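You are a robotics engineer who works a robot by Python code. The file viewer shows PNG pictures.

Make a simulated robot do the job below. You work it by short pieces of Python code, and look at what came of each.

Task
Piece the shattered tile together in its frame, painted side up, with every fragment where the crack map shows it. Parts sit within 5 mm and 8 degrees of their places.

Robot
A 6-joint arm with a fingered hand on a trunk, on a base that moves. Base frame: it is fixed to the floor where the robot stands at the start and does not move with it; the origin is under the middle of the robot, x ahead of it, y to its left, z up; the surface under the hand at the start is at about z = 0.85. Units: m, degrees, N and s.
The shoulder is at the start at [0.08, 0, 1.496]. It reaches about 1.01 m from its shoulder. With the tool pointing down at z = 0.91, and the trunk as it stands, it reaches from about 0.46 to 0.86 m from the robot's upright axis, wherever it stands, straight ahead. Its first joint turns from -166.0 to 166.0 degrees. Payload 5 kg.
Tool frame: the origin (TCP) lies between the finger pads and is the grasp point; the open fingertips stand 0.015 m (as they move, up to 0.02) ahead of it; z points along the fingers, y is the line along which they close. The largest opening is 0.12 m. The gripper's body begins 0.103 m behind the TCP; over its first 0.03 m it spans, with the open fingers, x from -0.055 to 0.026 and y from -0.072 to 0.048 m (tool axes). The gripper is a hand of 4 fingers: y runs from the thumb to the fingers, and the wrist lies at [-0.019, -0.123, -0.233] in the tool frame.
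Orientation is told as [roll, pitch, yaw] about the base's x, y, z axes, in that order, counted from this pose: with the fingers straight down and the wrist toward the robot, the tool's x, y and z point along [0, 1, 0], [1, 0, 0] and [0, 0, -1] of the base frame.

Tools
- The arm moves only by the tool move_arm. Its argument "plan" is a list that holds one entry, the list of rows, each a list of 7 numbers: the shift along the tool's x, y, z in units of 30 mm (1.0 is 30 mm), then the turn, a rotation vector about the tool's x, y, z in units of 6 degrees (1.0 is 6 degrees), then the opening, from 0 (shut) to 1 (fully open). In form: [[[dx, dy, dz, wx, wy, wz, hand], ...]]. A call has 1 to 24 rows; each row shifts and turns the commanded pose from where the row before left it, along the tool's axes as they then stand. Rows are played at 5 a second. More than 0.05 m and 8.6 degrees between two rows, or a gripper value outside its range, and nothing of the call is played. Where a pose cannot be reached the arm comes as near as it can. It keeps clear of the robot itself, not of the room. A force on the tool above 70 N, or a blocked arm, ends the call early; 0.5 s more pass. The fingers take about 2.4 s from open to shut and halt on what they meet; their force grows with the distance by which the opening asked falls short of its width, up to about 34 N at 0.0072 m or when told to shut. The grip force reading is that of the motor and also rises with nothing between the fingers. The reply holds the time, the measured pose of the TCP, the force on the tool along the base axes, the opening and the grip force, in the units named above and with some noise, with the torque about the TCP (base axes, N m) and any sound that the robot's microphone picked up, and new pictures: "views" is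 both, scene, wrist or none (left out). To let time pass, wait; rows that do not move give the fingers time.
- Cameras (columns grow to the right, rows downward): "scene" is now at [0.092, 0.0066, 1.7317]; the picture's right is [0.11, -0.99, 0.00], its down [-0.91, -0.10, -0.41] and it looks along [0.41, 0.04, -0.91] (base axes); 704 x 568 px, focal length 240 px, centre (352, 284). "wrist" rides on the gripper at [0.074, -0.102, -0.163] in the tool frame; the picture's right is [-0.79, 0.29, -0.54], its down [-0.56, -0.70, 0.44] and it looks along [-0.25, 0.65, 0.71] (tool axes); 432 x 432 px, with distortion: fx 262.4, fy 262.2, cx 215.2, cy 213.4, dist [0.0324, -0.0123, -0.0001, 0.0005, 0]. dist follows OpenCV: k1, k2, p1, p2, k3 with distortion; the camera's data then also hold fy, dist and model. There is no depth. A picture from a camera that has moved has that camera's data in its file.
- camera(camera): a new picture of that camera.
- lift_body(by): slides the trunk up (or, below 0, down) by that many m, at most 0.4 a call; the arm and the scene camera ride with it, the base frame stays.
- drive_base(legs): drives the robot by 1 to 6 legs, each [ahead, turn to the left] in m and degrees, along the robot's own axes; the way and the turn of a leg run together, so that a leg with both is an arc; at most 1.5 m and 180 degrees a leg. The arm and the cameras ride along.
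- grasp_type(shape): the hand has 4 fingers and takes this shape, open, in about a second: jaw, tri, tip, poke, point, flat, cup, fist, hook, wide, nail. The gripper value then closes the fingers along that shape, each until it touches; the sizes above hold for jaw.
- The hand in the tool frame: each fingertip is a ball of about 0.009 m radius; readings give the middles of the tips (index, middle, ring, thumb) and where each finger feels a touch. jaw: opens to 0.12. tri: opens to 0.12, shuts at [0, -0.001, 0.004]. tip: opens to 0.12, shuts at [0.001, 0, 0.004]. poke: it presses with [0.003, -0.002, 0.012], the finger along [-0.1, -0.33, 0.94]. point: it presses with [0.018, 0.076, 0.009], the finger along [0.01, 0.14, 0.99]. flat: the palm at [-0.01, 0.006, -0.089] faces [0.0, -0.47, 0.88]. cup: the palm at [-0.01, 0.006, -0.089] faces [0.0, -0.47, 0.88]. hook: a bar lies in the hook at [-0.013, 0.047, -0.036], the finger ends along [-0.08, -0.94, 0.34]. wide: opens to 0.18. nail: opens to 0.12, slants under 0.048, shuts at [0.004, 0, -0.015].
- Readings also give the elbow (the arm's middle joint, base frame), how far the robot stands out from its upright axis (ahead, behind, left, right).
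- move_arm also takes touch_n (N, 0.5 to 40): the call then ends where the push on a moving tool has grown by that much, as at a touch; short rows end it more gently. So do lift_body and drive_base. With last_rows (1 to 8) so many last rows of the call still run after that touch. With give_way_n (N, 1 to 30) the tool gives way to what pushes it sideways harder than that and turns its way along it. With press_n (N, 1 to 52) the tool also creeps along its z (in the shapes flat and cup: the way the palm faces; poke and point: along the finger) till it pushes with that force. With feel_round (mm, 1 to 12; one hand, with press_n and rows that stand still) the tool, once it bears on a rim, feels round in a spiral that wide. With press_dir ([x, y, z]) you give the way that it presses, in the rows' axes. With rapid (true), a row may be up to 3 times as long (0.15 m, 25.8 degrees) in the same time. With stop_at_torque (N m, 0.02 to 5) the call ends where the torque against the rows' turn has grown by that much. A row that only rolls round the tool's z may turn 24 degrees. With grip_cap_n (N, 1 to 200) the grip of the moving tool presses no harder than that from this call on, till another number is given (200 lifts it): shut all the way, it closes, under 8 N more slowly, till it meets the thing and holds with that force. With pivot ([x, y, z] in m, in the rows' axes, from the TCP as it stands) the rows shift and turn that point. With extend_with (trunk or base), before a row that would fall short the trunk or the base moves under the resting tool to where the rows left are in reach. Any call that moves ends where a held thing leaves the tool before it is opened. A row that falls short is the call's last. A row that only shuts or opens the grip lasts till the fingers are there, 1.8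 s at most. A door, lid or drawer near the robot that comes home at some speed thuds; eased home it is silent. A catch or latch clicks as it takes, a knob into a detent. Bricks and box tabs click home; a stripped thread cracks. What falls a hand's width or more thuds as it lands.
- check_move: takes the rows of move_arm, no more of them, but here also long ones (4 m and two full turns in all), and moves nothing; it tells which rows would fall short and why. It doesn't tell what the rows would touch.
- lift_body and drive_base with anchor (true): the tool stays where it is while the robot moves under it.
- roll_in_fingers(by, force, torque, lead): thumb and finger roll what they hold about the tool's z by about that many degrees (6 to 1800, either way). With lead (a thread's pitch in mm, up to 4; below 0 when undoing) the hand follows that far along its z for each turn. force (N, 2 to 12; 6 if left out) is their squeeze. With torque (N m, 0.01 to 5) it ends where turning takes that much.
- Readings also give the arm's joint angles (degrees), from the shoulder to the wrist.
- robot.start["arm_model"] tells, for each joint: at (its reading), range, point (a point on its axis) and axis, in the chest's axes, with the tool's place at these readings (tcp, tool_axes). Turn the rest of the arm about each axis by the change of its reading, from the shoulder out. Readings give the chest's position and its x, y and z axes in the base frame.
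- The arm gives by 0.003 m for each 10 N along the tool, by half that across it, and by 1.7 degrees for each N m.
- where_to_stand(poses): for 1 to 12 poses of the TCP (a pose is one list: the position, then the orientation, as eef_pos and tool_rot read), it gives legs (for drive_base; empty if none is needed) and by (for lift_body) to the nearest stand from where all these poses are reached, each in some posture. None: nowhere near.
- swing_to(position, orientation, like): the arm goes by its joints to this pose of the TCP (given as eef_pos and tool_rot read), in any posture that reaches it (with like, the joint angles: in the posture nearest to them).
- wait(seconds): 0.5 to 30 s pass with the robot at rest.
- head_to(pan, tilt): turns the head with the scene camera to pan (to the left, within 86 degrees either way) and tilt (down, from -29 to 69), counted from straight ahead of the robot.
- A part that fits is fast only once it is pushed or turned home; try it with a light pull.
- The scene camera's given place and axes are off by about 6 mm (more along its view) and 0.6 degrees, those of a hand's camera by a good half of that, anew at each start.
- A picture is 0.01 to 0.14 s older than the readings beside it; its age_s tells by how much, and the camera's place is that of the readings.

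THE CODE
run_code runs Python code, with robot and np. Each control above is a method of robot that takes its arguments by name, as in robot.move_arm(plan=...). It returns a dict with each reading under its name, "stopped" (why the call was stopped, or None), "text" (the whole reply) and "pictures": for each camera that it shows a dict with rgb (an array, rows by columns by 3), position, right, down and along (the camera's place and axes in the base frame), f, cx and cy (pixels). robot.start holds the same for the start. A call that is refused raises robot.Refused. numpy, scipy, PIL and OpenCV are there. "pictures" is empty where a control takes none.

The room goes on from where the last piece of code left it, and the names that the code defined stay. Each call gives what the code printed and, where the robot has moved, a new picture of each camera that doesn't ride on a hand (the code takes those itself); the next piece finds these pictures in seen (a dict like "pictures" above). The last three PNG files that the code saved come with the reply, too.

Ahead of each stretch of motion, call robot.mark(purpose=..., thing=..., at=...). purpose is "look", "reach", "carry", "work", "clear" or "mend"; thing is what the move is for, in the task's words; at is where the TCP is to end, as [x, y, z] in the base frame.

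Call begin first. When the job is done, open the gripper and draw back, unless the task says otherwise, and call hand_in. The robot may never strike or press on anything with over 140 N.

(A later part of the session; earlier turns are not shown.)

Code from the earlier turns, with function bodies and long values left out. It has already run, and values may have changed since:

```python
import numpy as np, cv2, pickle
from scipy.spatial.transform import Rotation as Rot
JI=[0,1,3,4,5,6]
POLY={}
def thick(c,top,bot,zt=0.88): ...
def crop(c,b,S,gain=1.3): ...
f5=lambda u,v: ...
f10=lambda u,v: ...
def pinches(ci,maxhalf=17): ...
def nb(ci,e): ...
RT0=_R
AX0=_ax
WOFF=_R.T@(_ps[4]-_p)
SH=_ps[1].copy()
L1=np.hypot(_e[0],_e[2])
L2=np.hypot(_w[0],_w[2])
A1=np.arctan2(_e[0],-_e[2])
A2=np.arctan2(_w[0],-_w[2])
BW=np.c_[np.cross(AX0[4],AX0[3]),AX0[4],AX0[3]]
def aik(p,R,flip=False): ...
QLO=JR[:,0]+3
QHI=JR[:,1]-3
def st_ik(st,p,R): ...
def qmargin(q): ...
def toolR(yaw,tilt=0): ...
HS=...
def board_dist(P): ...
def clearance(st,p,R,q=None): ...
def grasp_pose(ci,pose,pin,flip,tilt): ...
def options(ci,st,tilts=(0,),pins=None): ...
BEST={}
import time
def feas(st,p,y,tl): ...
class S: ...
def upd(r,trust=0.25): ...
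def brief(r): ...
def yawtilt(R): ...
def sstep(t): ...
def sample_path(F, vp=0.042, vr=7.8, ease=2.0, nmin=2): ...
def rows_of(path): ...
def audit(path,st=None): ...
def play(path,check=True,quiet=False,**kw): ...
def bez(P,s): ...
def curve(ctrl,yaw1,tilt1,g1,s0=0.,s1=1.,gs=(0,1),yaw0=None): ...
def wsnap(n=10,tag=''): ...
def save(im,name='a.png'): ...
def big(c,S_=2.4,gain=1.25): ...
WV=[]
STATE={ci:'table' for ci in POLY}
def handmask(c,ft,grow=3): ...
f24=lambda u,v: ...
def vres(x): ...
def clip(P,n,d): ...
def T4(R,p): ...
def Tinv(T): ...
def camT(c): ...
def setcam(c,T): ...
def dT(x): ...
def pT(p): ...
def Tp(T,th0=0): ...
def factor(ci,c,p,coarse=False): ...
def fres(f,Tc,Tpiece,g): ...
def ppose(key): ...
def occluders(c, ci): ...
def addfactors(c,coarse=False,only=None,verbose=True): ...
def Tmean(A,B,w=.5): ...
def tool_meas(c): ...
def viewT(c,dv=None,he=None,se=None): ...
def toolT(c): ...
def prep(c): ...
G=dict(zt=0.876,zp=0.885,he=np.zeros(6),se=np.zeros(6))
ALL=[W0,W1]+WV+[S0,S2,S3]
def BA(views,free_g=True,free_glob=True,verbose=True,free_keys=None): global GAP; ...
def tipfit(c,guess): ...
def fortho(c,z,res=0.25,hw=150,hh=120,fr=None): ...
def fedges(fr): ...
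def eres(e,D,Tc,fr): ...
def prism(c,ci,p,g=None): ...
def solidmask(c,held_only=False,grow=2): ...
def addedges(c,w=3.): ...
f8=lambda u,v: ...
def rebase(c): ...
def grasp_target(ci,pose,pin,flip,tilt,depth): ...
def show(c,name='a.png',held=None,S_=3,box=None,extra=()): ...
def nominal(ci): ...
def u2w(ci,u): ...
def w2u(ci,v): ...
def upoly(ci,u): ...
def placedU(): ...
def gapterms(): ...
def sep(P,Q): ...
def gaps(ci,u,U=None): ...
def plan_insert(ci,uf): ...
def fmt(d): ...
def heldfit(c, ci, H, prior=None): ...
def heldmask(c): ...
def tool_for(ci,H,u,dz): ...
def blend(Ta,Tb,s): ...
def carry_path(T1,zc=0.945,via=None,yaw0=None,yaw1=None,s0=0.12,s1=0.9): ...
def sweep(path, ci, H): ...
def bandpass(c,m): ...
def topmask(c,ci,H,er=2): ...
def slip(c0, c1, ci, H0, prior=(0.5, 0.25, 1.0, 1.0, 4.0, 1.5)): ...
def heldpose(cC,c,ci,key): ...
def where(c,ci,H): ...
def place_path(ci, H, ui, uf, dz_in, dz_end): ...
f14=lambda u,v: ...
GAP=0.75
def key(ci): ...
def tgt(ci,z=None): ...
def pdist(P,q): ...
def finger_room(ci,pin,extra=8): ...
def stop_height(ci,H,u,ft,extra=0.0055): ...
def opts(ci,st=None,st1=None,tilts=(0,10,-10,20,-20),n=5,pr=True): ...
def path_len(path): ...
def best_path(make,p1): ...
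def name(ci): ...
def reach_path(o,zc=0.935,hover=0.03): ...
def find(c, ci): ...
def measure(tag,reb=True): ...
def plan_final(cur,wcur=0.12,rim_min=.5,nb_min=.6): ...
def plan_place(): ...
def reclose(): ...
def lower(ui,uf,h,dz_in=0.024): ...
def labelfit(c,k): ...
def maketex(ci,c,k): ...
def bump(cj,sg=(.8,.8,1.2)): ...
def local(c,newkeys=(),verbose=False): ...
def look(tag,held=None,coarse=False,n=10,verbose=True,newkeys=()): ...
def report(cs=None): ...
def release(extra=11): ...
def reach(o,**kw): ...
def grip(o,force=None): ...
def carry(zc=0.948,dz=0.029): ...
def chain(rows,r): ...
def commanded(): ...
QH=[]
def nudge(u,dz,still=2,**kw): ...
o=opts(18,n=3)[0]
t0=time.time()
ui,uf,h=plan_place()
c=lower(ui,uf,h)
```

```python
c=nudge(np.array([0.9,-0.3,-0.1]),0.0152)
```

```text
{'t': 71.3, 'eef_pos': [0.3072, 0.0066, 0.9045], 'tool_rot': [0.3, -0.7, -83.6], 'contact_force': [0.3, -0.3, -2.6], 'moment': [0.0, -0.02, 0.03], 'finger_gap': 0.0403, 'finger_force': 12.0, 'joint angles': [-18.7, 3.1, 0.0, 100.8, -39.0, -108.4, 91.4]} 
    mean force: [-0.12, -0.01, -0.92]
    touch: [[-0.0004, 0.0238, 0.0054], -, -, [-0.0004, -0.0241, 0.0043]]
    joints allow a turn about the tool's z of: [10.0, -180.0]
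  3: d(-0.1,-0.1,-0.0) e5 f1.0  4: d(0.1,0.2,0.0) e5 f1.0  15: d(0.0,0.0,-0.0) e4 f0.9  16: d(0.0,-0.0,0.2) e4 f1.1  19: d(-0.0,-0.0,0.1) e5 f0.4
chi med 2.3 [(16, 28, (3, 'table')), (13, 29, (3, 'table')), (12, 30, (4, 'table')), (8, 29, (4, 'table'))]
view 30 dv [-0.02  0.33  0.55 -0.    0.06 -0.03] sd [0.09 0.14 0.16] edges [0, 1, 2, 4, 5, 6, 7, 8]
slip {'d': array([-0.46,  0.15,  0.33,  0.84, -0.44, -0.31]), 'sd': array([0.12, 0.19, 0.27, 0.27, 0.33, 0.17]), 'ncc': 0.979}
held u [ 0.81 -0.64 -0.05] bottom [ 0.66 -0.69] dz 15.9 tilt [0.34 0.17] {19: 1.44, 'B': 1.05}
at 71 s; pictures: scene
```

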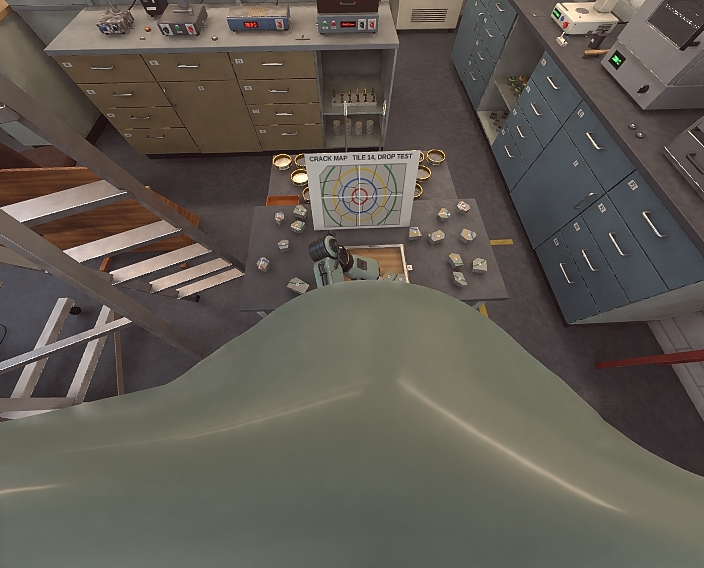

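```python
c=release(); show(c,'a.png',S_=6,box=(130,140,300,360))
for ci in (17,5,12,14): opts(ci,n=3)
```

```text
{'t': 72.7, 'eef_pos': [0.3072, 0.0066, 0.9044], 'tool_rot': [0.3, -0.7, -83.6], 'contact_force': [1.1, -0.4, 0.7], 'moment': [0.03, 0.04, -0.02], 'finger_gap': 0.0577, 'finger_force': 0.0, 'joint angles': [-18.8, 3.1, 0.0, 100.7, -39.0, -108.3, 91.4]} 
    mean force: [-0.09, 0.07, -0.56]
    joints allow a turn about the tool's z of: [10.0, -180.0]
  3: d(-0.0,-0.1,0.1) e5 f1.0  4: d(0.0,0.2,0.1) e5 f1.1  15: d(-0.0,0.0,0.0) e4 f0.8  16: d(0.0,-0.0,0.3) e3 f1.0  18: d(0.0,-0.0,-0.0) e5 f1.0  19: d(-0.0,-0.0,0.0) e6 f0.6
chi med 2.5 [(16, 28, (3, 'table')), (14, 29, (3, 'table')), (12, 30, (4, 'table')), (8, 29, (4, 'table'))]
view 31 dv [ 0.1   0.19  0.43 -0.04  0.05 -0.01] sd [0.1  0.14 0.15] edges [0, 1, 2, 4, 5, 6, 7, 8]
fit shift on release [0.5  0.12 0.76]
  cell 18 u [ 1.31 -0.52  0.71] sd [0.08 0.1  0.2 ] {19: 0.78, 'B': 0.91}
  cell 19 u [ 0.88 -0.85 -0.07] sd [0.08 0.09 0.21] {15: 1.44, 18: 0.78, 'B': 0.87}
17 0 c1.1 nb[18, 0] dev7 off0 mg11 w52 tl10 -10>-87 m5,2 board0.243 room0.054
17 1 c2.1 nb[18, 0] dev11 off4 mg8 w52 tl0 1>-75 m10,2 board0.234 room0.061
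17 2 c4.4 nb[18, 0] dev15 off6 mg7 w53 tl0 5>-71 m0,4 board0.243 room0.061
5 0 c0.2 nb[0, 4] dev5 off0 mg25 w45 tl0 -21>94 m14,8 board0.114 room0.038
5 1 c0.7 nb[0, 4] dev5 off0 mg25 w45 tl-10 -21>94 m13,10 board0.124 room0.038
5 2 c0.8 nb[0, 4] dev9 off0 mg27 w45 tl0 -25>90 m15,9 board0.112 room0.036
12 0 c2.6 nb[17, 7] dev15 off3 mg8 w42 tl0 -17>-23 m11,8 board0.173 room0.021
12 1 c3.1 nb[17, 7] dev15 off3 mg8 w42 tl10 -17>-23 m7,5 board0.175 room0.021
12 2 c3.1 nb[17, 7] dev15 off3 mg8 w42 tl-10 -17>-23 m16,12 board0.169 room0.021
14 0 c2.2 nb[15, 8] dev14 off-2 mg8 w44 tl0 5>43 m37,20 board0.080 room0.040
14 1 c2.4 nb[19, 9] dev13 off-2 mg9 w41 tl10 -67>-29 m12,7 board0.099 room0.049
14 2 c2.7 nb[15, 8] dev14 off-2 mg8 w44 tl10 5>43 m34,18 board0.072 room0.040
at 73 s; pictures: scene, a.png
```

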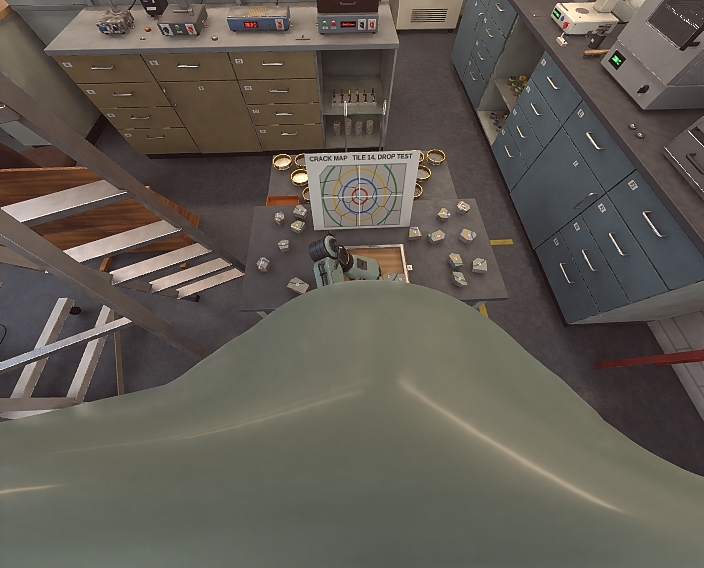

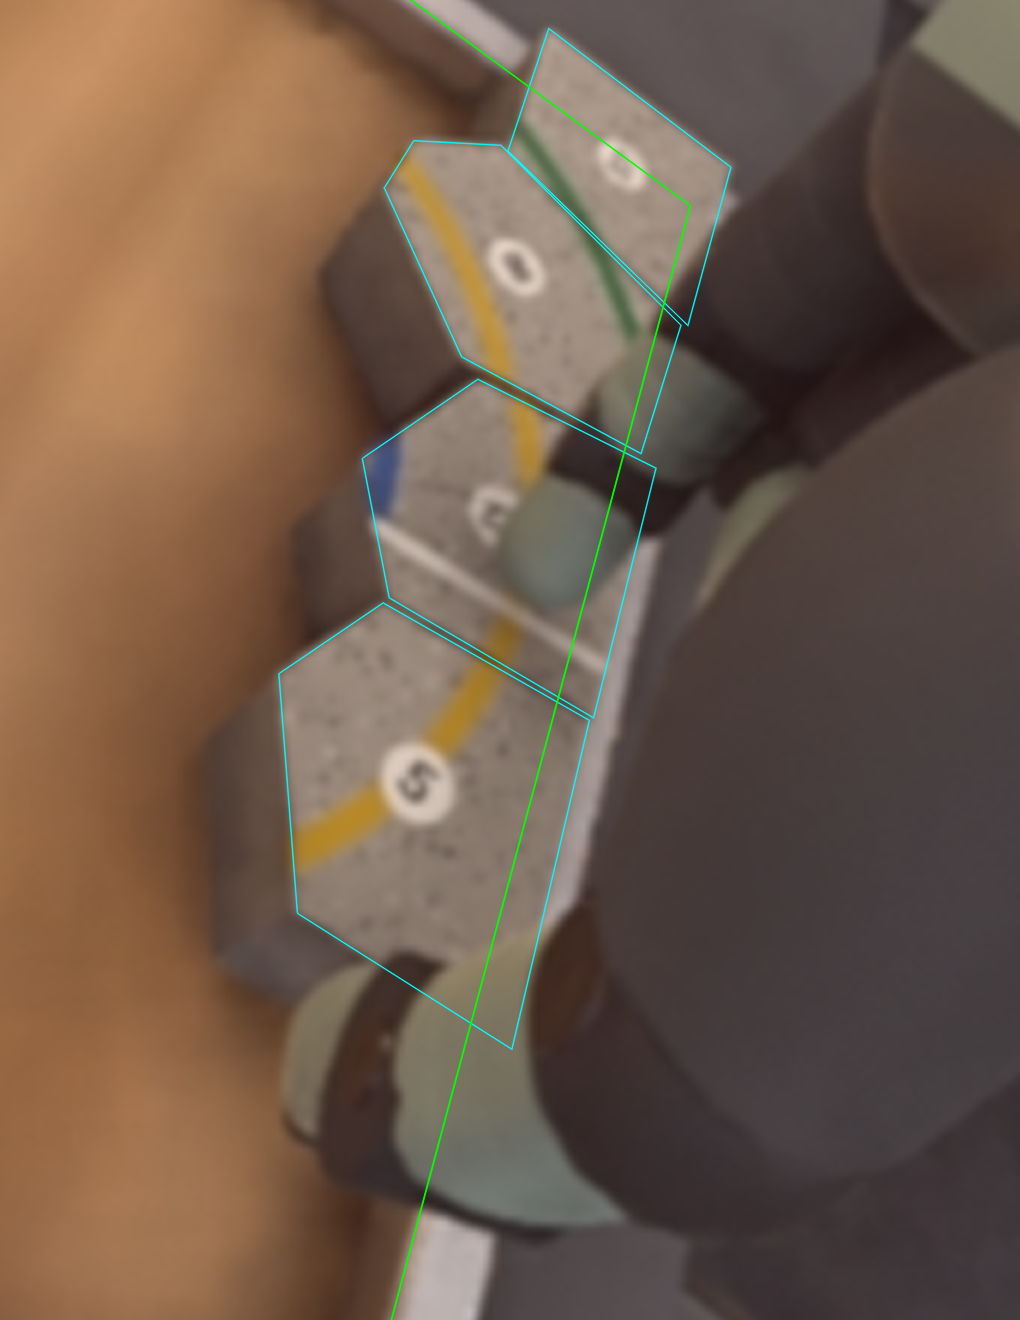

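```python
o=opts(17,pr=False)[0]
c=reach(o); show(c)
```

```text
path {'n': 15, 'margin': 3.7, 'board': 0.232, 'elbow': 0.123, 'dq': 14} bow 0 s0 0.1
  1: d(-0.0,-0.0,-0.1) e4 f1.1  2: d(-0.0,0.1,-0.1) e5 f1.3  4: d(0.1,-0.1,0.2) e5 f1.3  6: d(0.0,0.1,-0.2) e4 f1.2  8: d(-0.3,0.2,-2.1) e6 f1.5  9: d(0.2,-0.0,-0.6) e5 f1.5  17: d(-0.0,0.0,-0.0) e8 f1.0
chi med 5.2 [(41, 32, (6, 'table')), (35, 32, (8, 'table')), (20, 32, (4, 'table')), (15, 32, (9, 'table'))]
view 32 dv [ 0.31  0.67 -0.63 -0.12 -0.03 -0.04] sd [0.03 0.02 0.09] edges []
rebase (array([-2.1, -0.7,  0.3]), array([ 0.03,  0.02, -0.2 ]))
at 76 s; pictures: scene, a.png
```

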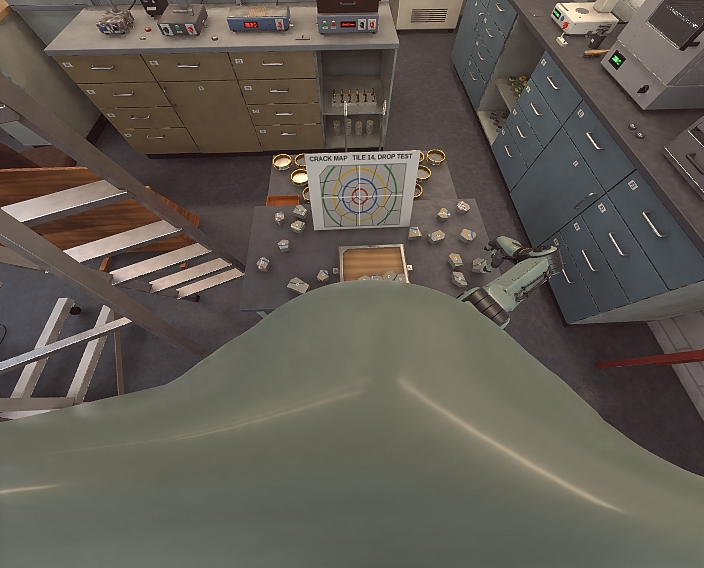

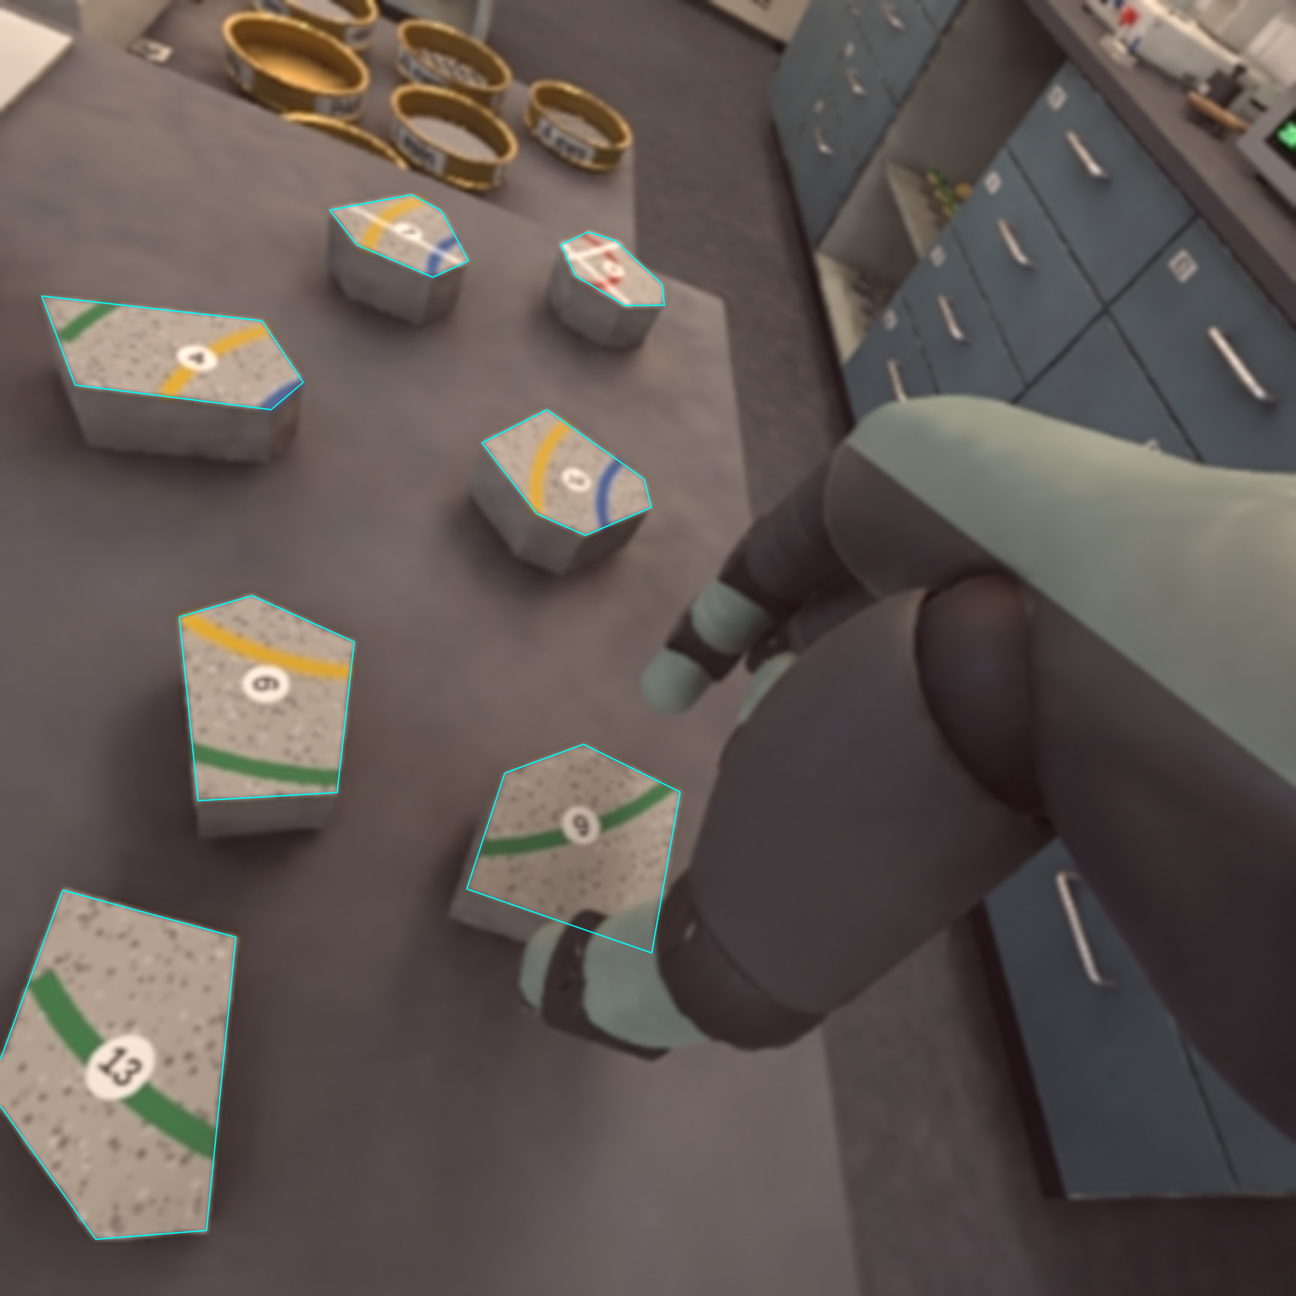

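```python
c=grip(o)
c=carry(); ui,uf,h=plan_place(); report(); show(c,held=S.H)
Q_=np.array(QH)
for c in WV[23:]:
    T=toolT(c); qa=st_ik(S.st0,T[:3,3],T[:3,:3]); qc=st_ik(S.st0,c['cT'][:3,3],c['cT'][:3,:3]); Qh=Q_[:c['nq']]
    s=np.zeros(6)
    for a,b in zip(Qh[:-1],Qh[1:]): s=np.clip(s+(b-a)/0.05,-1,1)
    print('%-13s'%c['tag'],np.round((T[:3,3]-c['cT'][:3,3])*1000,1),'dq',np.round(qa-qc,2),'dir',np.round(s).astype(int),'read',np.round(np.array(c['r']['joint angles'])[JI]-qc,1))
```

```text
texture 0.96
grasp error mm [ 1.   0.8 -0.9]
{'t': 80.0, 'eef_pos': [0.4408, -0.447, 0.879], 'tool_rot': [10.1, 0.1, -9.9], 'contact_force': [0.3, -0.4, -0.1], 'moment': [-0.01, -0.03, -0.01], 'finger_gap': 0.0476, 'finger_force': 12.1, 'joint angles': [49.5, 48.9, 0.0, 21.2, 38.7, -51.6, -55.8]} 
    mean force: [-0.05, -0.02, -0.08]
    touch: [[0.0002, 0.025, 0.0047], -, -, [-0.0002, -0.0268, 0.0027]]
    joints allow a turn about the tool's z of: [90.0, 0.0]
closure {'d': array([ 0.42, -0.27,  0.01, -0.34, -0.  , -0.  ]), 'sd': array([0.04, 0.03, 0.05, 0.08, 0.02, 0.02]), 'e': 3.8, 'frac': np.float64(0.8)} w 51.7 top z in tool -1.0
path {'n': 18, 'margin': 3.3, 'board': 0.188, 'elbow': 0.123, 'dq': 15} bow 0.2 s0 0.1
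sweep 0.005
{'t': 84.3, 'eef_pos': [0.3057, 0.0587, 0.916], 'tool_rot': [10.4, 0.0, -86.8], 'contact_force': [0.7, 0.0, -1.5], 'moment': [-0.02, -0.01, -0.01], 'finger_gap': 0.0449, 'finger_force': 11.8, 'joint angles': [-27.4, 1.5, 0.0, 103.8, -39.9, -108.7, 105.7]} 
    mean force: [-0.36, 0.0, -2.03]
    touch: [[-0.0002, 0.0246, 0.0051], -, -, [0.0001, -0.0273, 0.0048]]
    joints allow a turn about the tool's z of: [10.0, -60.0]
  3: d(-0.1,-0.1,0.1) e5 f1.5  4: d(0.1,0.2,-0.2) e5 f1.5  15: d(-0.0,0.0,-0.1) e4 f1.0  16: d(-0.1,-0.0,0.3) e4 f1.3  18: d(0.1,0.1,-0.4) e5 f0.3  19: d(-0.0,0.0,-0.2) e5 f0.6
chi med 2.8 [(8, 35, (4, 'table')), (8, 31, (18, 'placed')), (8, 31, (3, 'table')), (7, 31, ('edge', 4))]
view 35 dv [-0.34 -0.55  0.43 -0.01  0.11  0.07] sd [0.11 0.15 0.17] edges [2, 3, 4, 7, 8]
slip {'d': array([ 0.48, -0.07,  0.76,  0.28, -0.04, -0.05]), 'sd': array([0.1 , 0.16, 0.23, 0.21, 0.25, 0.06]), 'ncc': 0.992}
rebase (array([0.7, 1.9, 0.3]), array([-0.01, -0.33, -0.02]))
held u [-1.46  3.24  0.09] bottom [-1.53  3.4 ] dz 28.8 tilt [ 0.23 -0.36] {18: 4.56, 'L': 0.01, 'B': 5.11}
final [-0.38 -0.55  0.  ] {18: 3.03, 'L': 1.2, 'B': 1.2} later gaps [0.49 1.74] | insert [ 0.61  1.44 -0.  ] {18: 2.23, 'L': 2.19, 'B': 3.19} | stop 0.0155 18
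  cell 15 u [ 1.34  1.8  -2.22] sd [0.04 0.04 0.1 ] {16: 0.27, 19: 1.47, 'B': 3.01}
  cell 16 u [ 0.07 -0.54 -0.82] sd [0.17 0.19 0.21] {15: 0.27, 'R': 1.15, 'B': 0.9}
  cell 18 u [ 1.31 -0.49  0.7 ] sd [0.06 0.08 0.19] {19: 0.75, 'B': 0.94}
  cell 19 u [ 0.9  -0.85 -0.2 ] sd [0.05 0.06 0.18] {15: 1.47, 18: 0.75, 'B': 0.81}
nudge19       [-0.5 -0.5  0.3] dq [ 0.35 -0.16  0.11  0.5   0.2  -0.28] dir [0 0 0 0 0 0] read [ 0.4 -0.1  0.   0.4  0.2 -0.1]
released19    [-0.6 -0.1 -0.2] dq [ 0.22 -0.21  0.05  0.35  0.34 -0.12] dir [0 0 0 0 0 0] read [ 0.4 -0.1  0.   0.4  0.2 -0.1]
hover18       [-0.7 -1.4  0.4] dq [ 0.16  0.21 -0.17 -0.02 -0.37  0.08] dir [ 1  1 -1  1  1 -1] read [ 0.2  0.2 -0.1 -0.  -0.4  0. ]
at18          [-0.4 -1.  -0.7] dq [ 0.17  0.18 -0.37  0.2  -0.11 -0.15] dir [ 1 -1 -1  1  1 -1] read [ 0.3  0.2 -0.2  0.2 -0.3 -0.1]
closed18      [-0.5 -1.  -1.2] dq [ 0.19  0.19 -0.47  0.23 -0.05 -0.18] dir [ 1 -1 -1  1  1 -1] read [ 0.4  0.2 -0.3  0.2 -0.2 -0.1]
hoverplace18  [-0.6  0.1 -1.2] dq [ 0.04 -0.27  0.18  0.24  0.32  0.3 ] dir [-1 -1 -1  1  1  1] read [ 0.2 -0.1  0.1  0.2  0.1  0.1]
down18        [-0.3 -0.2 -0.9] dq [-0.02 -0.12 -0.02 -0.01  0.2   0.07] dir [ 1 -1 -1  1  1  1] read [ 0.2  0.1 -0.  -0.1  0.1 -0.1]
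nudge18       [-0.6 -0.1 -0.2] dq [ 0.12 -0.08  0.15  0.2   0.01 -0.3 ] dir [ 1 -1  0  1  0  1] read [ 0.4  0.1  0.1  0.1 -0.2 -0.5]
released18    [-0.5  0.  -0.1] dq [ 0.08 -0.04  0.1   0.16 -0.02 -0.27] dir [ 1 -1  0  1  0  1] read [ 0.3  0.1  0.   0.1 -0.1 -0.5]
hover17       [-1.7 -0.7  0.1] dq [ 0.14 -0.11  0.26 -0.1  -0.23  0.13] dir [ 1  1 -1  1  1 -1] read [ 0.3 -0.1  0.5 -0.2 -0.4  0.3]
at17          [-0.8  0.1 -0.8] dq [ 0.07  0.66 -1.49  0.39  0.35 -0.71] dir [-1  1 -1  1  1 -1] read [ 0.2  0.7 -1.3  0.3  0.2 -0.5]
closed17      [-0.4 -0.2 -1.6] dq [ 0.05  1.41 -3.21  0.81  1.09 -1.45] dir [-1  1 -1  1  1 -1] read [ 0.2  0.8 -1.5  0.3  0.3 -0.6]
hoverplace17  [-0.9  1.6  0.6] dq [-0.26 -0.2   0.32  0.04  0.06  0.18] dir [-1 -1 -1  1  1  1] read [-0.  -0.1  0.4 -0.  -0.1 -0.1]
at 84 s; pictures: scene, a.png
```

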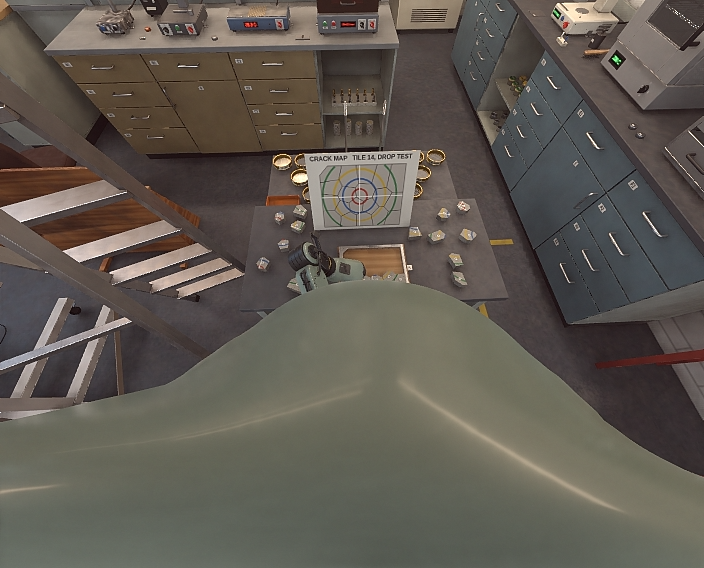

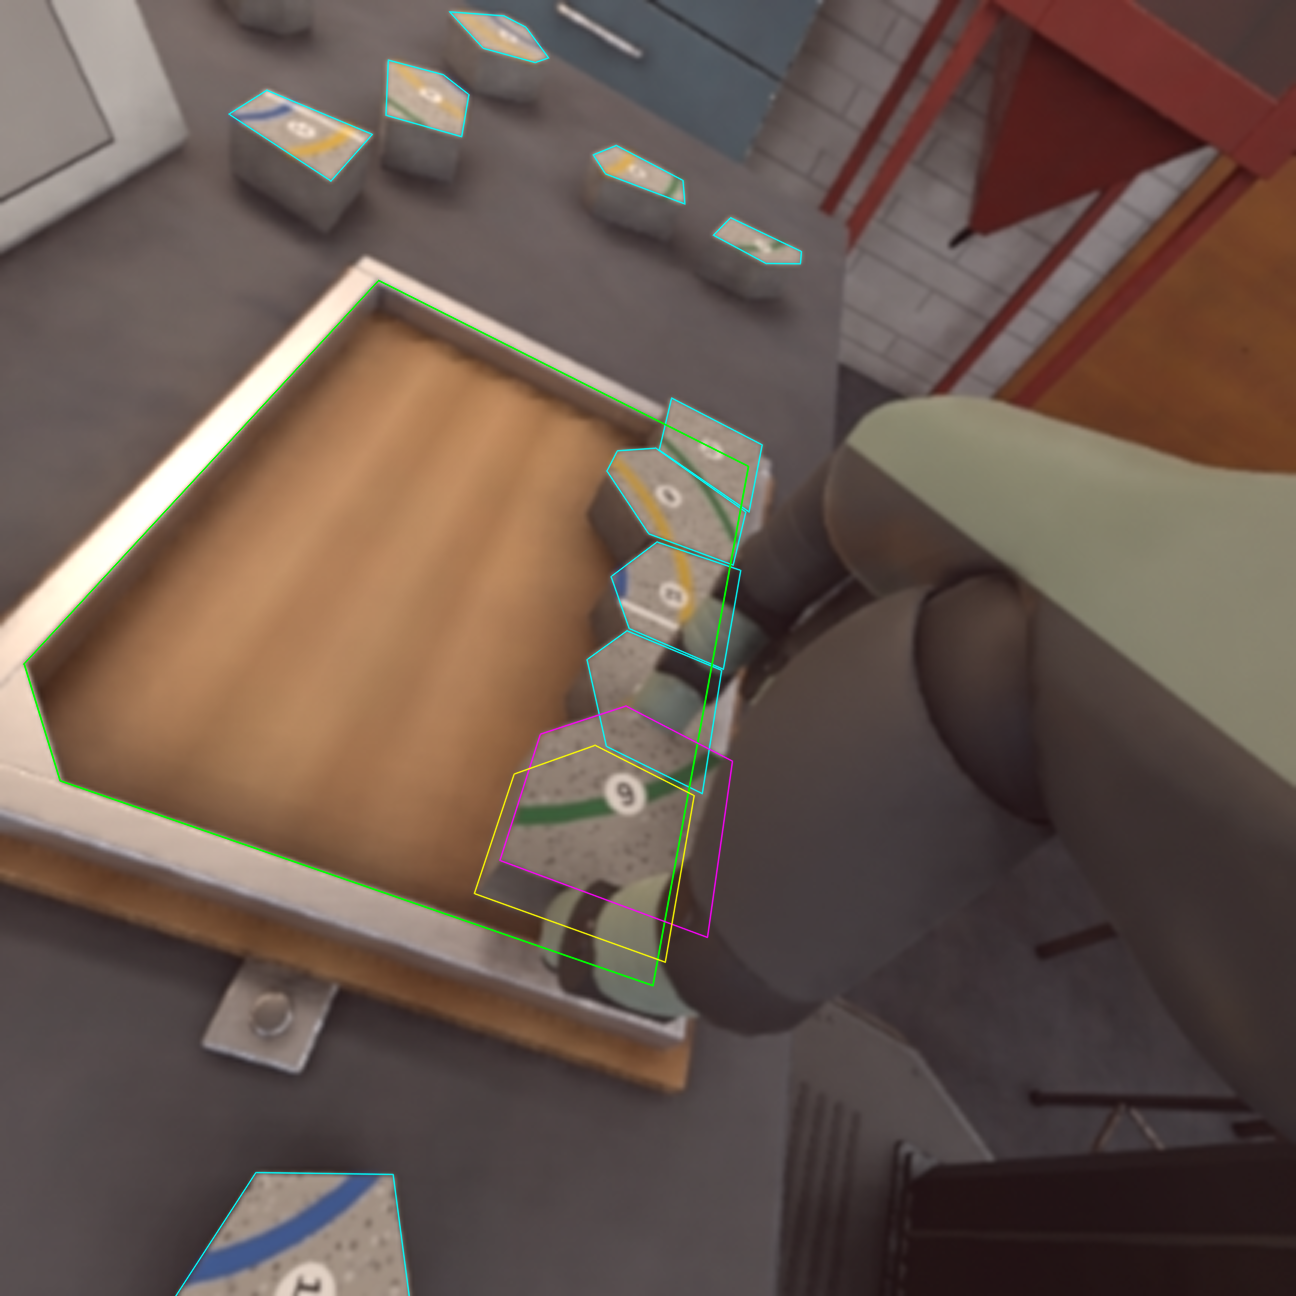

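```python
def refresh():
    BA(ALL,verbose=False); reclose(); c=WV[-1]; ci=S.o['ci']; S.H,i2=slip(S.cC,c,ci,S.cC['held']); c['held']=S.H
    print('zp-zt %.2f'%((G['zp']-G['zt'])*1000),'top z in tool %.1f'%(S.cC['held'][2,3]*1000),'rebase',rebase(c)); S.u,S.dz=where(c,ci,S.H)
def plan_place():
    ci=S.o['ci']; ft=np.array(S.r['fingertips']); uf,gi=plan_final(ci); h,who=stop_height(ci,S.H,uf,ft)
    if h>0.009: uf,gi=plan_final(ci,rim_min=1.5,nb_min=.8)
    ui=plan_insert(ci,uf)
    print('final',np.round(uf,2),fmt(gaps(ci,uf)),'later gaps',np.round(gi,2),'| insert',np.round(ui,2),fmt(gaps(ci,ui)),'| stop',round(h,4),who)
    return ui,uf,h
refresh(); ui,uf,h=plan_place(); uf[0]=0.3
c=lower(ui,uf,h)
```

```text
zp-zt 9.26 top z in tool -1.3 rebase (array([0.1, 0. , 0.2]), array([ 0.01,  0.04, -0.01]))
held u [-1.4   3.27  0.1 ] bottom [-1.48  3.41] dz 28.8 tilt [ 0.25 -0.29] {18: 4.59, 'L': 0.14, 'B': 5.21}
final [-0.17 -0.35  0.  ] {18: 2.92, 'L': 1.5, 'B': 1.5} later gaps [0.49 1.76] | insert [ 0.61  1.4  -0.  ] {18: 2.32, 'L': 2.27, 'B': 3.24} | stop 0.0157 18
{'t': 85.7, 'eef_pos': [0.3031, 0.0561, 0.9026], 'tool_rot': [9.9, -0.1, -86.8], 'contact_force': [-0.4, 0.6, -1.3], 'moment': [-0.01, -0.02, -0.01], 'finger_gap': 0.0447, 'finger_force': 12.1, 'joint angles': [-27.1, 0.9, 0.0, 102.2, -39.3, -107.2, 106.6]} 
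    mean force: [0.08, 0.29, -1.95]
    touch: [[0.0004, 0.0247, 0.0044], -, -, [0.0013, -0.0267, 0.0044]]
    joints allow a turn about the tool's z of: [10.0, -60.0]
dev [ 0.5 -1.4 -0.4]
  3: d(-0.1,-0.2,0.2) e5 f1.5  4: d(0.1,0.2,-0.3) e5 f1.6  15: d(0.0,-0.1,0.1) e4 f1.0  16: d(-0.1,0.1,0.4) e4 f1.3  18: d(0.1,0.1,-0.2) e4 f0.3  19: d(-0.0,0.0,-0.2) e5 f0.7
chi med 2.2 [(11, 36, (3, 'table')), (11, 36, (4, 'table')), (8, 31, (18, 'placed')), (8, 31, (19, 'placed3'))]
view 36 dv [-0.37 -0.41  0.38 -0.03  0.01  0.01] sd [0.1  0.16 0.18] edges [2, 4, 7, 8]
slip {'d': array([ 0.77, -0.2 ,  0.85,  0.28,  0.2 ,  0.54]), 'sd': array([0.1 , 0.16, 0.23, 0.21, 0.26, 0.06]), 'ncc': 0.991}
held u [ 1.27 -0.2  -0.45] bottom [ 1.15 -0.2 ] dz 14.5 tilt [0.3  0.06] {18: 1.53, 'L': 2.61, 'B': 1.44}
at 86 s; pictures: scene
```

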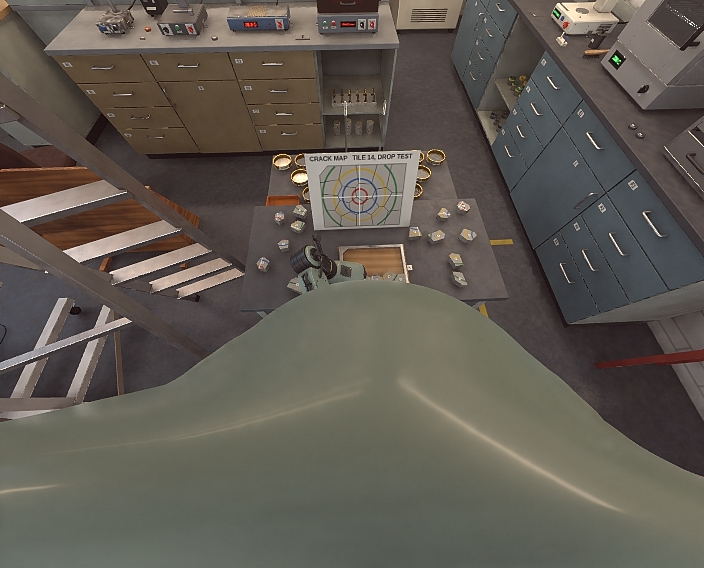

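```python
c=release(); show(c,'a.png',S_=6,box=(130,120,300,360))
for ci in (12,14,7,5,4,3,6,2,11,1): opts(ci,n=2)
```

```text
{'t': 87.1, 'eef_pos': [0.3016, 0.0562, 0.9013], 'tool_rot': [9.9, -0.1, -86.8], 'contact_force': [0.0, 0.4, -0.1], 'moment': [0.02, 0.01, -0.01], 'finger_gap': 0.0632, 'finger_force': 0.2, 'joint angles': [-27.1, 0.8, 0.0, 102.3, -39.3, -107.2, 106.7]} 
    mean force: [0.22, 0.14, -0.52]
    joints allow a turn about the tool's z of: [10.0, -60.0]
  3: d(-0.1,-0.1,0.1) e5 f1.5  4: d(0.2,-0.0,-0.0) e5 f1.5  15: d(-0.0,0.1,-0.0) e4 f1.0  16: d(-0.0,0.0,0.2) e4 f1.3  17: d(0.0,0.0,-0.0) e4 f0.9  18: d(0.0,0.0,-0.1) e6 f0.5  19: d(0.0,-0.1,-0.2) e5 f0.6
chi med 2.7 [(14, 37, (19, 'placed3')), (13, 36, (4, 'table')), (11, 37, (3, 'table')), (10, 31, (19, 'placed3'))]
view 37 dv [ 0.19 -0.06 -0.03 -0.11 -0.07 -0.01] sd [0.1  0.15 0.15] edges [2, 4, 7, 8]
fit shift on release [ 0.54  1.15 -1.76]
  cell 17 u [ 1.81  0.95 -2.21] sd [0.07 0.1  0.07] {18: 1.45, 'L': 2.52, 'B': 1.84}
  cell 18 u [ 1.96 -0.32 -0.58] sd [0.09 0.16 0.36] {17: 1.45, 19: 0.49, 'B': 1.29}
12 0 c2.6 nb[17, 7] dev15 off3 mg8 w42 tl0 -17>-23 m11,8 board0.173 room0.021
12 1 c3.1 nb[17, 7] dev15 off3 mg8 w42 tl10 -17>-23 m7,5 board0.175 room0.021
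14 0 c2.2 nb[15, 8] dev14 off-2 mg8 w44 tl0 5>43 m37,20 board0.081 room0.040
14 1 c2.4 nb[19, 9] dev13 off-2 mg9 w41 tl10 -67>-29 m12,7 board0.099 room0.049
7 0 c1.3 nb[13, 6] dev11 off1 mg9 w46 tl0 -41>58 m16,21 board0.133 room0.039
7 1 c1.8 nb[13, 6] dev11 off1 mg9 w46 tl10 -41>58 m21,16 board0.125 room0.039
5 0 c0.2 nb[0, 4] dev5 off0 mg25 w45 tl0 -21>94 m14,8 board0.114 room0.038
5 1 c0.7 nb[0, 4] dev5 off0 mg25 w45 tl-10 -21>94 m13,10 board0.125 room0.038
4 0 c0.6 nb[5, 3] dev3 off0 mg24 w42 tl-10 27>-93 m12,5 board0.063 room0.047
4 1 c1.0 nb[5, 3] dev7 off0 mg23 w42 tl-10 23>-97 m16,4 board0.058 room0.049
3 0 c1.5 nb[4, 2] dev12 off0 mg19 w46 tl0 -79>95 m11,9 board0.021 room0.010
3 1 c2.0 nb[4, 2] dev12 off0 mg19 w46 tl10 -79>95 m29,5 board0.045 room0.010
6 0 c3.5 nb[2, 0] dev13 off-6 mg7 w58 tl0 34>-68 m10,11 board0.144 room0.007
6 1 c4.0 nb[2, 0] dev13 off-6 mg7 w58 tl-10 34>-68 m31,6 board0.121 room0.007
at 87 s; pictures: scene, a.png
```

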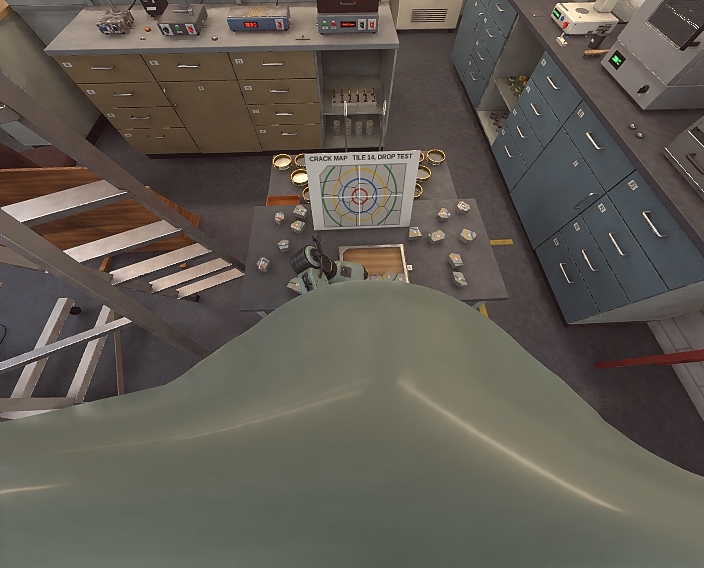

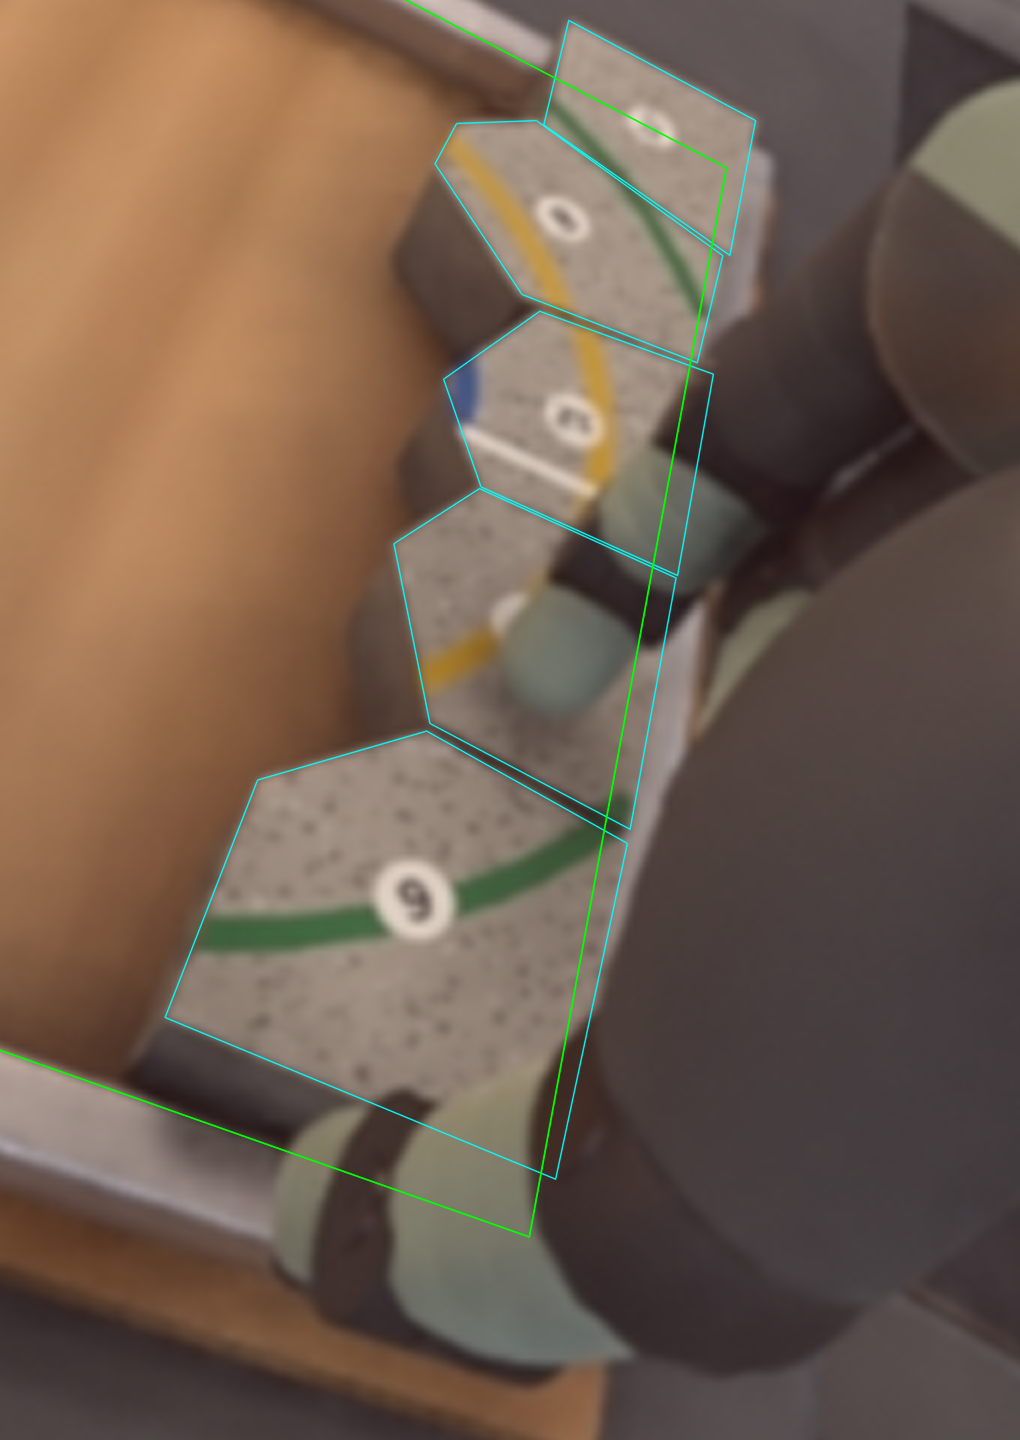

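```python
def aikv(P,R):
    # vectorised over positions P (n,3) in the chest frame; returns q (n,6), nan where out of reach
    w=P+R@WOFF-SH; az=np.arctan2(w[:,1],w[:,0]); rr=np.hypot(w[:,0],w[:,1]); D2=rr**2+w[:,2]**2
    c=(D2-L1*L1-L2*L2)/(2*L1*L2); c=np.where(np.abs(c)<=1,c,np.nan); el=np.arccos(c); a1=np.arctan2(rr,-w[:,2])-np.arctan2(L2*np.sin(el),L1+L2*c)
    q2=a1-A1; q4=a1+el-A2-q2; q1=-az; q24=np.nan_to_num(q2+q4)
    R3=(Rot.from_rotvec(q1[:,None]*AX0[0])*Rot.from_rotvec(q24[:,None]*AX0[1])).as_matrix(); M=BW.T@R3.transpose(0,2,1)@(R@RT0.T@BW)
    return np.degrees(np.c_[q1,q2,q4,np.arctan2(-M[:,1,2],-M[:,0,2]),-np.arccos(np.clip(M[:,2,2],-1,1)),np.arctan2(-M[:,2,1],M[:,2,0])])
XS=np.array([-0.185,-0.15,-0.12,-0.09,-0.06,-0.03,0.0,0.03]); YS=np.array([0,-0.1,-0.2,-0.3]); DZ=np.array([.06,.03,0,-.03,-.06,-.09,-.12,-.15,-.18,-.22,-.26])
GR=np.stack(np.meshgrid(XS,YS,DZ,indexing='ij'),-1); GP=GR.reshape(-1,3)+[0,0,1.496]
def feasv(p,R,hs):
    if (board_dist(HS[:,:3]@R.T+p)-HS[:,3]).min()<0.008: return np.zeros(GR.shape[:3],bool)
    ok=np.ones(len(GP),bool)
    for h in hs:
        q=aikv(p+[0,0,h]-GP,R); ok&=np.nan_to_num(np.minimum(q-QLO,QHI-q).min(1),nan=-9)>0
    a1=np.radians(q[:,1])+A1; ok&=np.nan_to_num(GP[:,2]-L1*np.cos(a1))>0.99
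    return ok.reshape(GR.shape[:3])
REM=[c for c in POLY if STATE[c].startswith('table')]; TAB={}
for ci in REM:
    TAB[ci]=[]
    for pin in BEST[ci]:
        fr_=finger_room(ci,pin)
        for flip in (0,1):
            p0,y0=grasp_pose(ci,ppose(key(ci)),pin,flip,0); p1,y1=grasp_pose(ci,tgt(ci),pin,flip,0)
            for tl in (0,10,-10,20,-20,30,-30):
                A=feasv(p0,toolR(y0,tl),(0,0.04))
                if not A.any(): continue
                B=feasv(p1,toolR(y1,tl),(0.012,0.034))
                if B.any(): TAB[ci].append(dict(pin=pin,flip=flip,tilt=tl,y0=y0,y1=y1,A=A,B=B,room=fr_,cost=pin['cost']+(tl/14)**2))
DD=np.abs(DZ[:,None]-DZ[None]); 
def bestat(ci,i,j):
    b=(99,)
    for o in TAB[ci]:
        m=o['A'][i,j][:,None]&o['B'][i,j][None]
        if m.any():
            d=np.where(m,DD,9); k=np.unravel_index(d.argmin(),d.shape); c=o['cost']+(0 if d.min()==0 else .7+6*d.min())
            if c<b[0]: b=(c,o,DZ[k[0]],DZ[k[1]])
    return b
print(REM)
for j,y_ in enumerate(YS):
    for i,x_ in enumerate(XS):
        print('%6.3f %4.1f'%(x_,y_),' '.join('%4.1f%s'%(min(b[0],9.9),' ' if b[0]>9 or b[2]==b[3] else '*') for b in (bestat(ci,i,j) for ci in REM)))
```

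```text
[1, 2, 3, 4, 5, 6, 7, 8, 9, 10, 11, 12, 13, 14]
-0.185  0.0  1.9   2.0   1.5   0.1   0.2   2.6   1.3   9.9   9.9   9.9   4.4   2.6   4.0*  1.9 
-0.150  0.0  2.8   1.5   1.5   0.1   0.2   2.6   1.3   9.4   4.4*  3.8*  4.4   2.6   3.7*  1.9 
-0.120  0.0  1.3   1.5   1.5   0.1   0.2   2.6   1.3   6.8*  6.4*  3.6*  4.4   2.6   3.5*  1.9 
-0.090  0.0  1.2   1.5   1.5   0.1   0.2   3.1   1.3   3.2*  7.2*  3.3*  4.4   3.1   3.8*  2.2 
-0.060  0.0  1.3   1.3   1.5   0.1   0.2   3.1   1.3   2.8*  3.7*  3.3*  4.4   3.6   9.9   2.2 
-0.030  0.0  2.8*  0.8   1.5   0.1   0.2   2.6   1.3   1.7   3.2*  3.1*  4.4   5.1   9.9   2.2 
 0.000  0.0  9.9   1.5   1.5   0.1   0.7   2.6   1.8   3.1   2.3*  2.2   4.4   7.7   9.9   2.2 
 0.030  0.0  9.9   1.5   1.5   0.1   0.2   2.6   1.8   4.1*  1.9*  3.8   9.9   9.9   9.9   4.3 
-0.185 -0.1  0.8   1.5   1.5   0.1   0.2   1.8   1.1   9.4   2.4*  9.9   5.5*  2.6   6.9*  2.2 
-0.150 -0.1  0.7   1.3   1.5   0.1   0.2   1.8   1.3   3.4*  4.1*  9.9   5.5*  2.6   9.9   2.2 
-0.120 -0.1  0.7   0.8   1.5   0.1   0.2   1.0   1.3   2.8*  6.0*  9.9   5.5*  2.6   9.9   2.2 
-0.090 -0.1  1.9   0.2   1.5   0.1   0.2   1.0   1.3   1.7   5.8*  4.3*  4.4   2.6   9.9   1.9 
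-0.060 -0.1  4.5   0.2   1.5   0.1   0.2   1.0   1.3   1.7   3.7*  3.8*  9.9   2.6   9.9   2.2 
-0.030 -0.1  7.0   0.2   1.5   0.1   0.2   1.8   1.3   3.1   3.0*  3.6*  9.9   3.1   9.9   2.7 
 0.000 -0.1  9.9   0.2   1.5   0.1   0.2   3.5   1.6   2.7   2.6*  3.3*  9.9   4.6   9.9   4.3 
 0.030 -0.1  9.9   2.0   1.5   0.5   0.2   3.6   1.6   2.3   2.7*  3.1*  9.9   4.6   9.9   6.8 
-0.185 -0.2  0.7   0.8   1.5   0.1   0.2   1.0   1.6   3.9*  2.0*  9.9   4.6*  2.6   9.9   2.2 
-0.150 -0.2  0.7   0.2   1.5   0.1   0.2   0.5   1.5*  2.8*  1.6*  9.9   4.5*  2.6   9.9   2.2 
-0.120 -0.2  1.2   0.2   1.5   0.1   0.2   0.5   1.6   1.7   3.1   9.9   6.0*  2.6   9.9   2.2 
-0.090 -0.2  1.3   0.2   1.0   0.1   0.2   0.5   1.6   1.7   4.8   9.9   5.7*  2.6   9.9   2.2 
-0.060 -0.2  1.3   0.2   1.5   0.5   0.2   1.0   1.6   1.7   4.3*  9.9   9.9   2.6   9.9   2.2 
-0.030 -0.2  4.5   0.2   1.5   0.5   0.2   2.8   1.6   1.7   4.8   9.9   9.9   2.6   9.9   2.7 
 0.000 -0.2  7.0   0.2   1.5   0.6   0.2   3.6   1.6   1.8   4.8   9.9   9.9   2.6   9.9   6.5 
 0.030 -0.2  9.9   0.2   1.5   1.0   0.2   4.0   1.6   1.8   4.2*  9.9   9.9   2.6   9.9   6.5 
-0.185 -0.3  0.7   0.2   1.5   0.1   0.2   0.5   3.4*  3.0*  1.8*  9.9   9.9   2.6   9.9   4.2*
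-0.150 -0.3  0.7   0.2   1.5   0.1   0.2   0.5   2.3*  1.7   1.5*  9.9   9.9   2.6   9.9   3.8*
-0.120 -0.3  0.7   0.2   1.5   0.1   0.2   0.5   2.3*  1.7   0.9   9.9   7.7*  2.6   9.9   3.5*
-0.090 -0.3  1.2   0.2   1.5   0.1   0.2   0.5   1.6*  1.7   0.4   9.9   6.6*  2.6   9.9   2.7 
-0.060 -0.3  1.2   0.2   1.5   0.1   0.2   0.5   1.6*  1.7   0.4   9.9   6.2*  2.6   9.9   2.7 
-0.030 -0.3  1.3   0.2   1.0   0.1   0.2   1.0   1.9*  1.7   0.4   9.9   9.9   2.6   9.9   2.2 
 0.000 -0.3  1.2   0.2   1.5   0.1   0.2   0.5   1.9   1.7   1.1   9.9   9.9   2.6   9.9   2.2 
 0.030 -0.3  2.7   0.2   1.5   1.0   0.2   1.8   1.6   1.7   1.1   9.9   9.9   2.6   9.9   3.3*
at 87 s; pictures: none, as the robot has not moved
```

```python
o=opts(5,pr=False)[0]
c=reach(o); show(c)
```

```text
path {'n': 12, 'margin': 2.2, 'board': 0.225, 'elbow': 0.123, 'dq': 5} bow 0 s0 0.1
  5: d(-0.0,0.0,-0.0) e6 f0.9  10: d(0.1,-0.0,-0.1) e6 f1.5  11: d(-0.1,-0.0,-0.1) e5 f1.4  13: d(-0.4,-0.0,1.0) e4 f0.5  14: d(0.0,-0.0,0.1) e5 f1.3
chi med 2.9 [(16, 37, (19, 'placed3')), (14, 36, (4, 'table')), (12, 38, (13, 'table')), (12, 37, (3, 'table'))]
view 38 dv [ 0.15 -0.87 -0.25 -0.04  0.08 -0.12] sd [0.18 0.23 0.27] edges [5]
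rebase (array([-0.3, -0.1, -0.5]), array([ 0.04, -0.  , -0.13]))
at 90 s; pictures: scene, a.png
```

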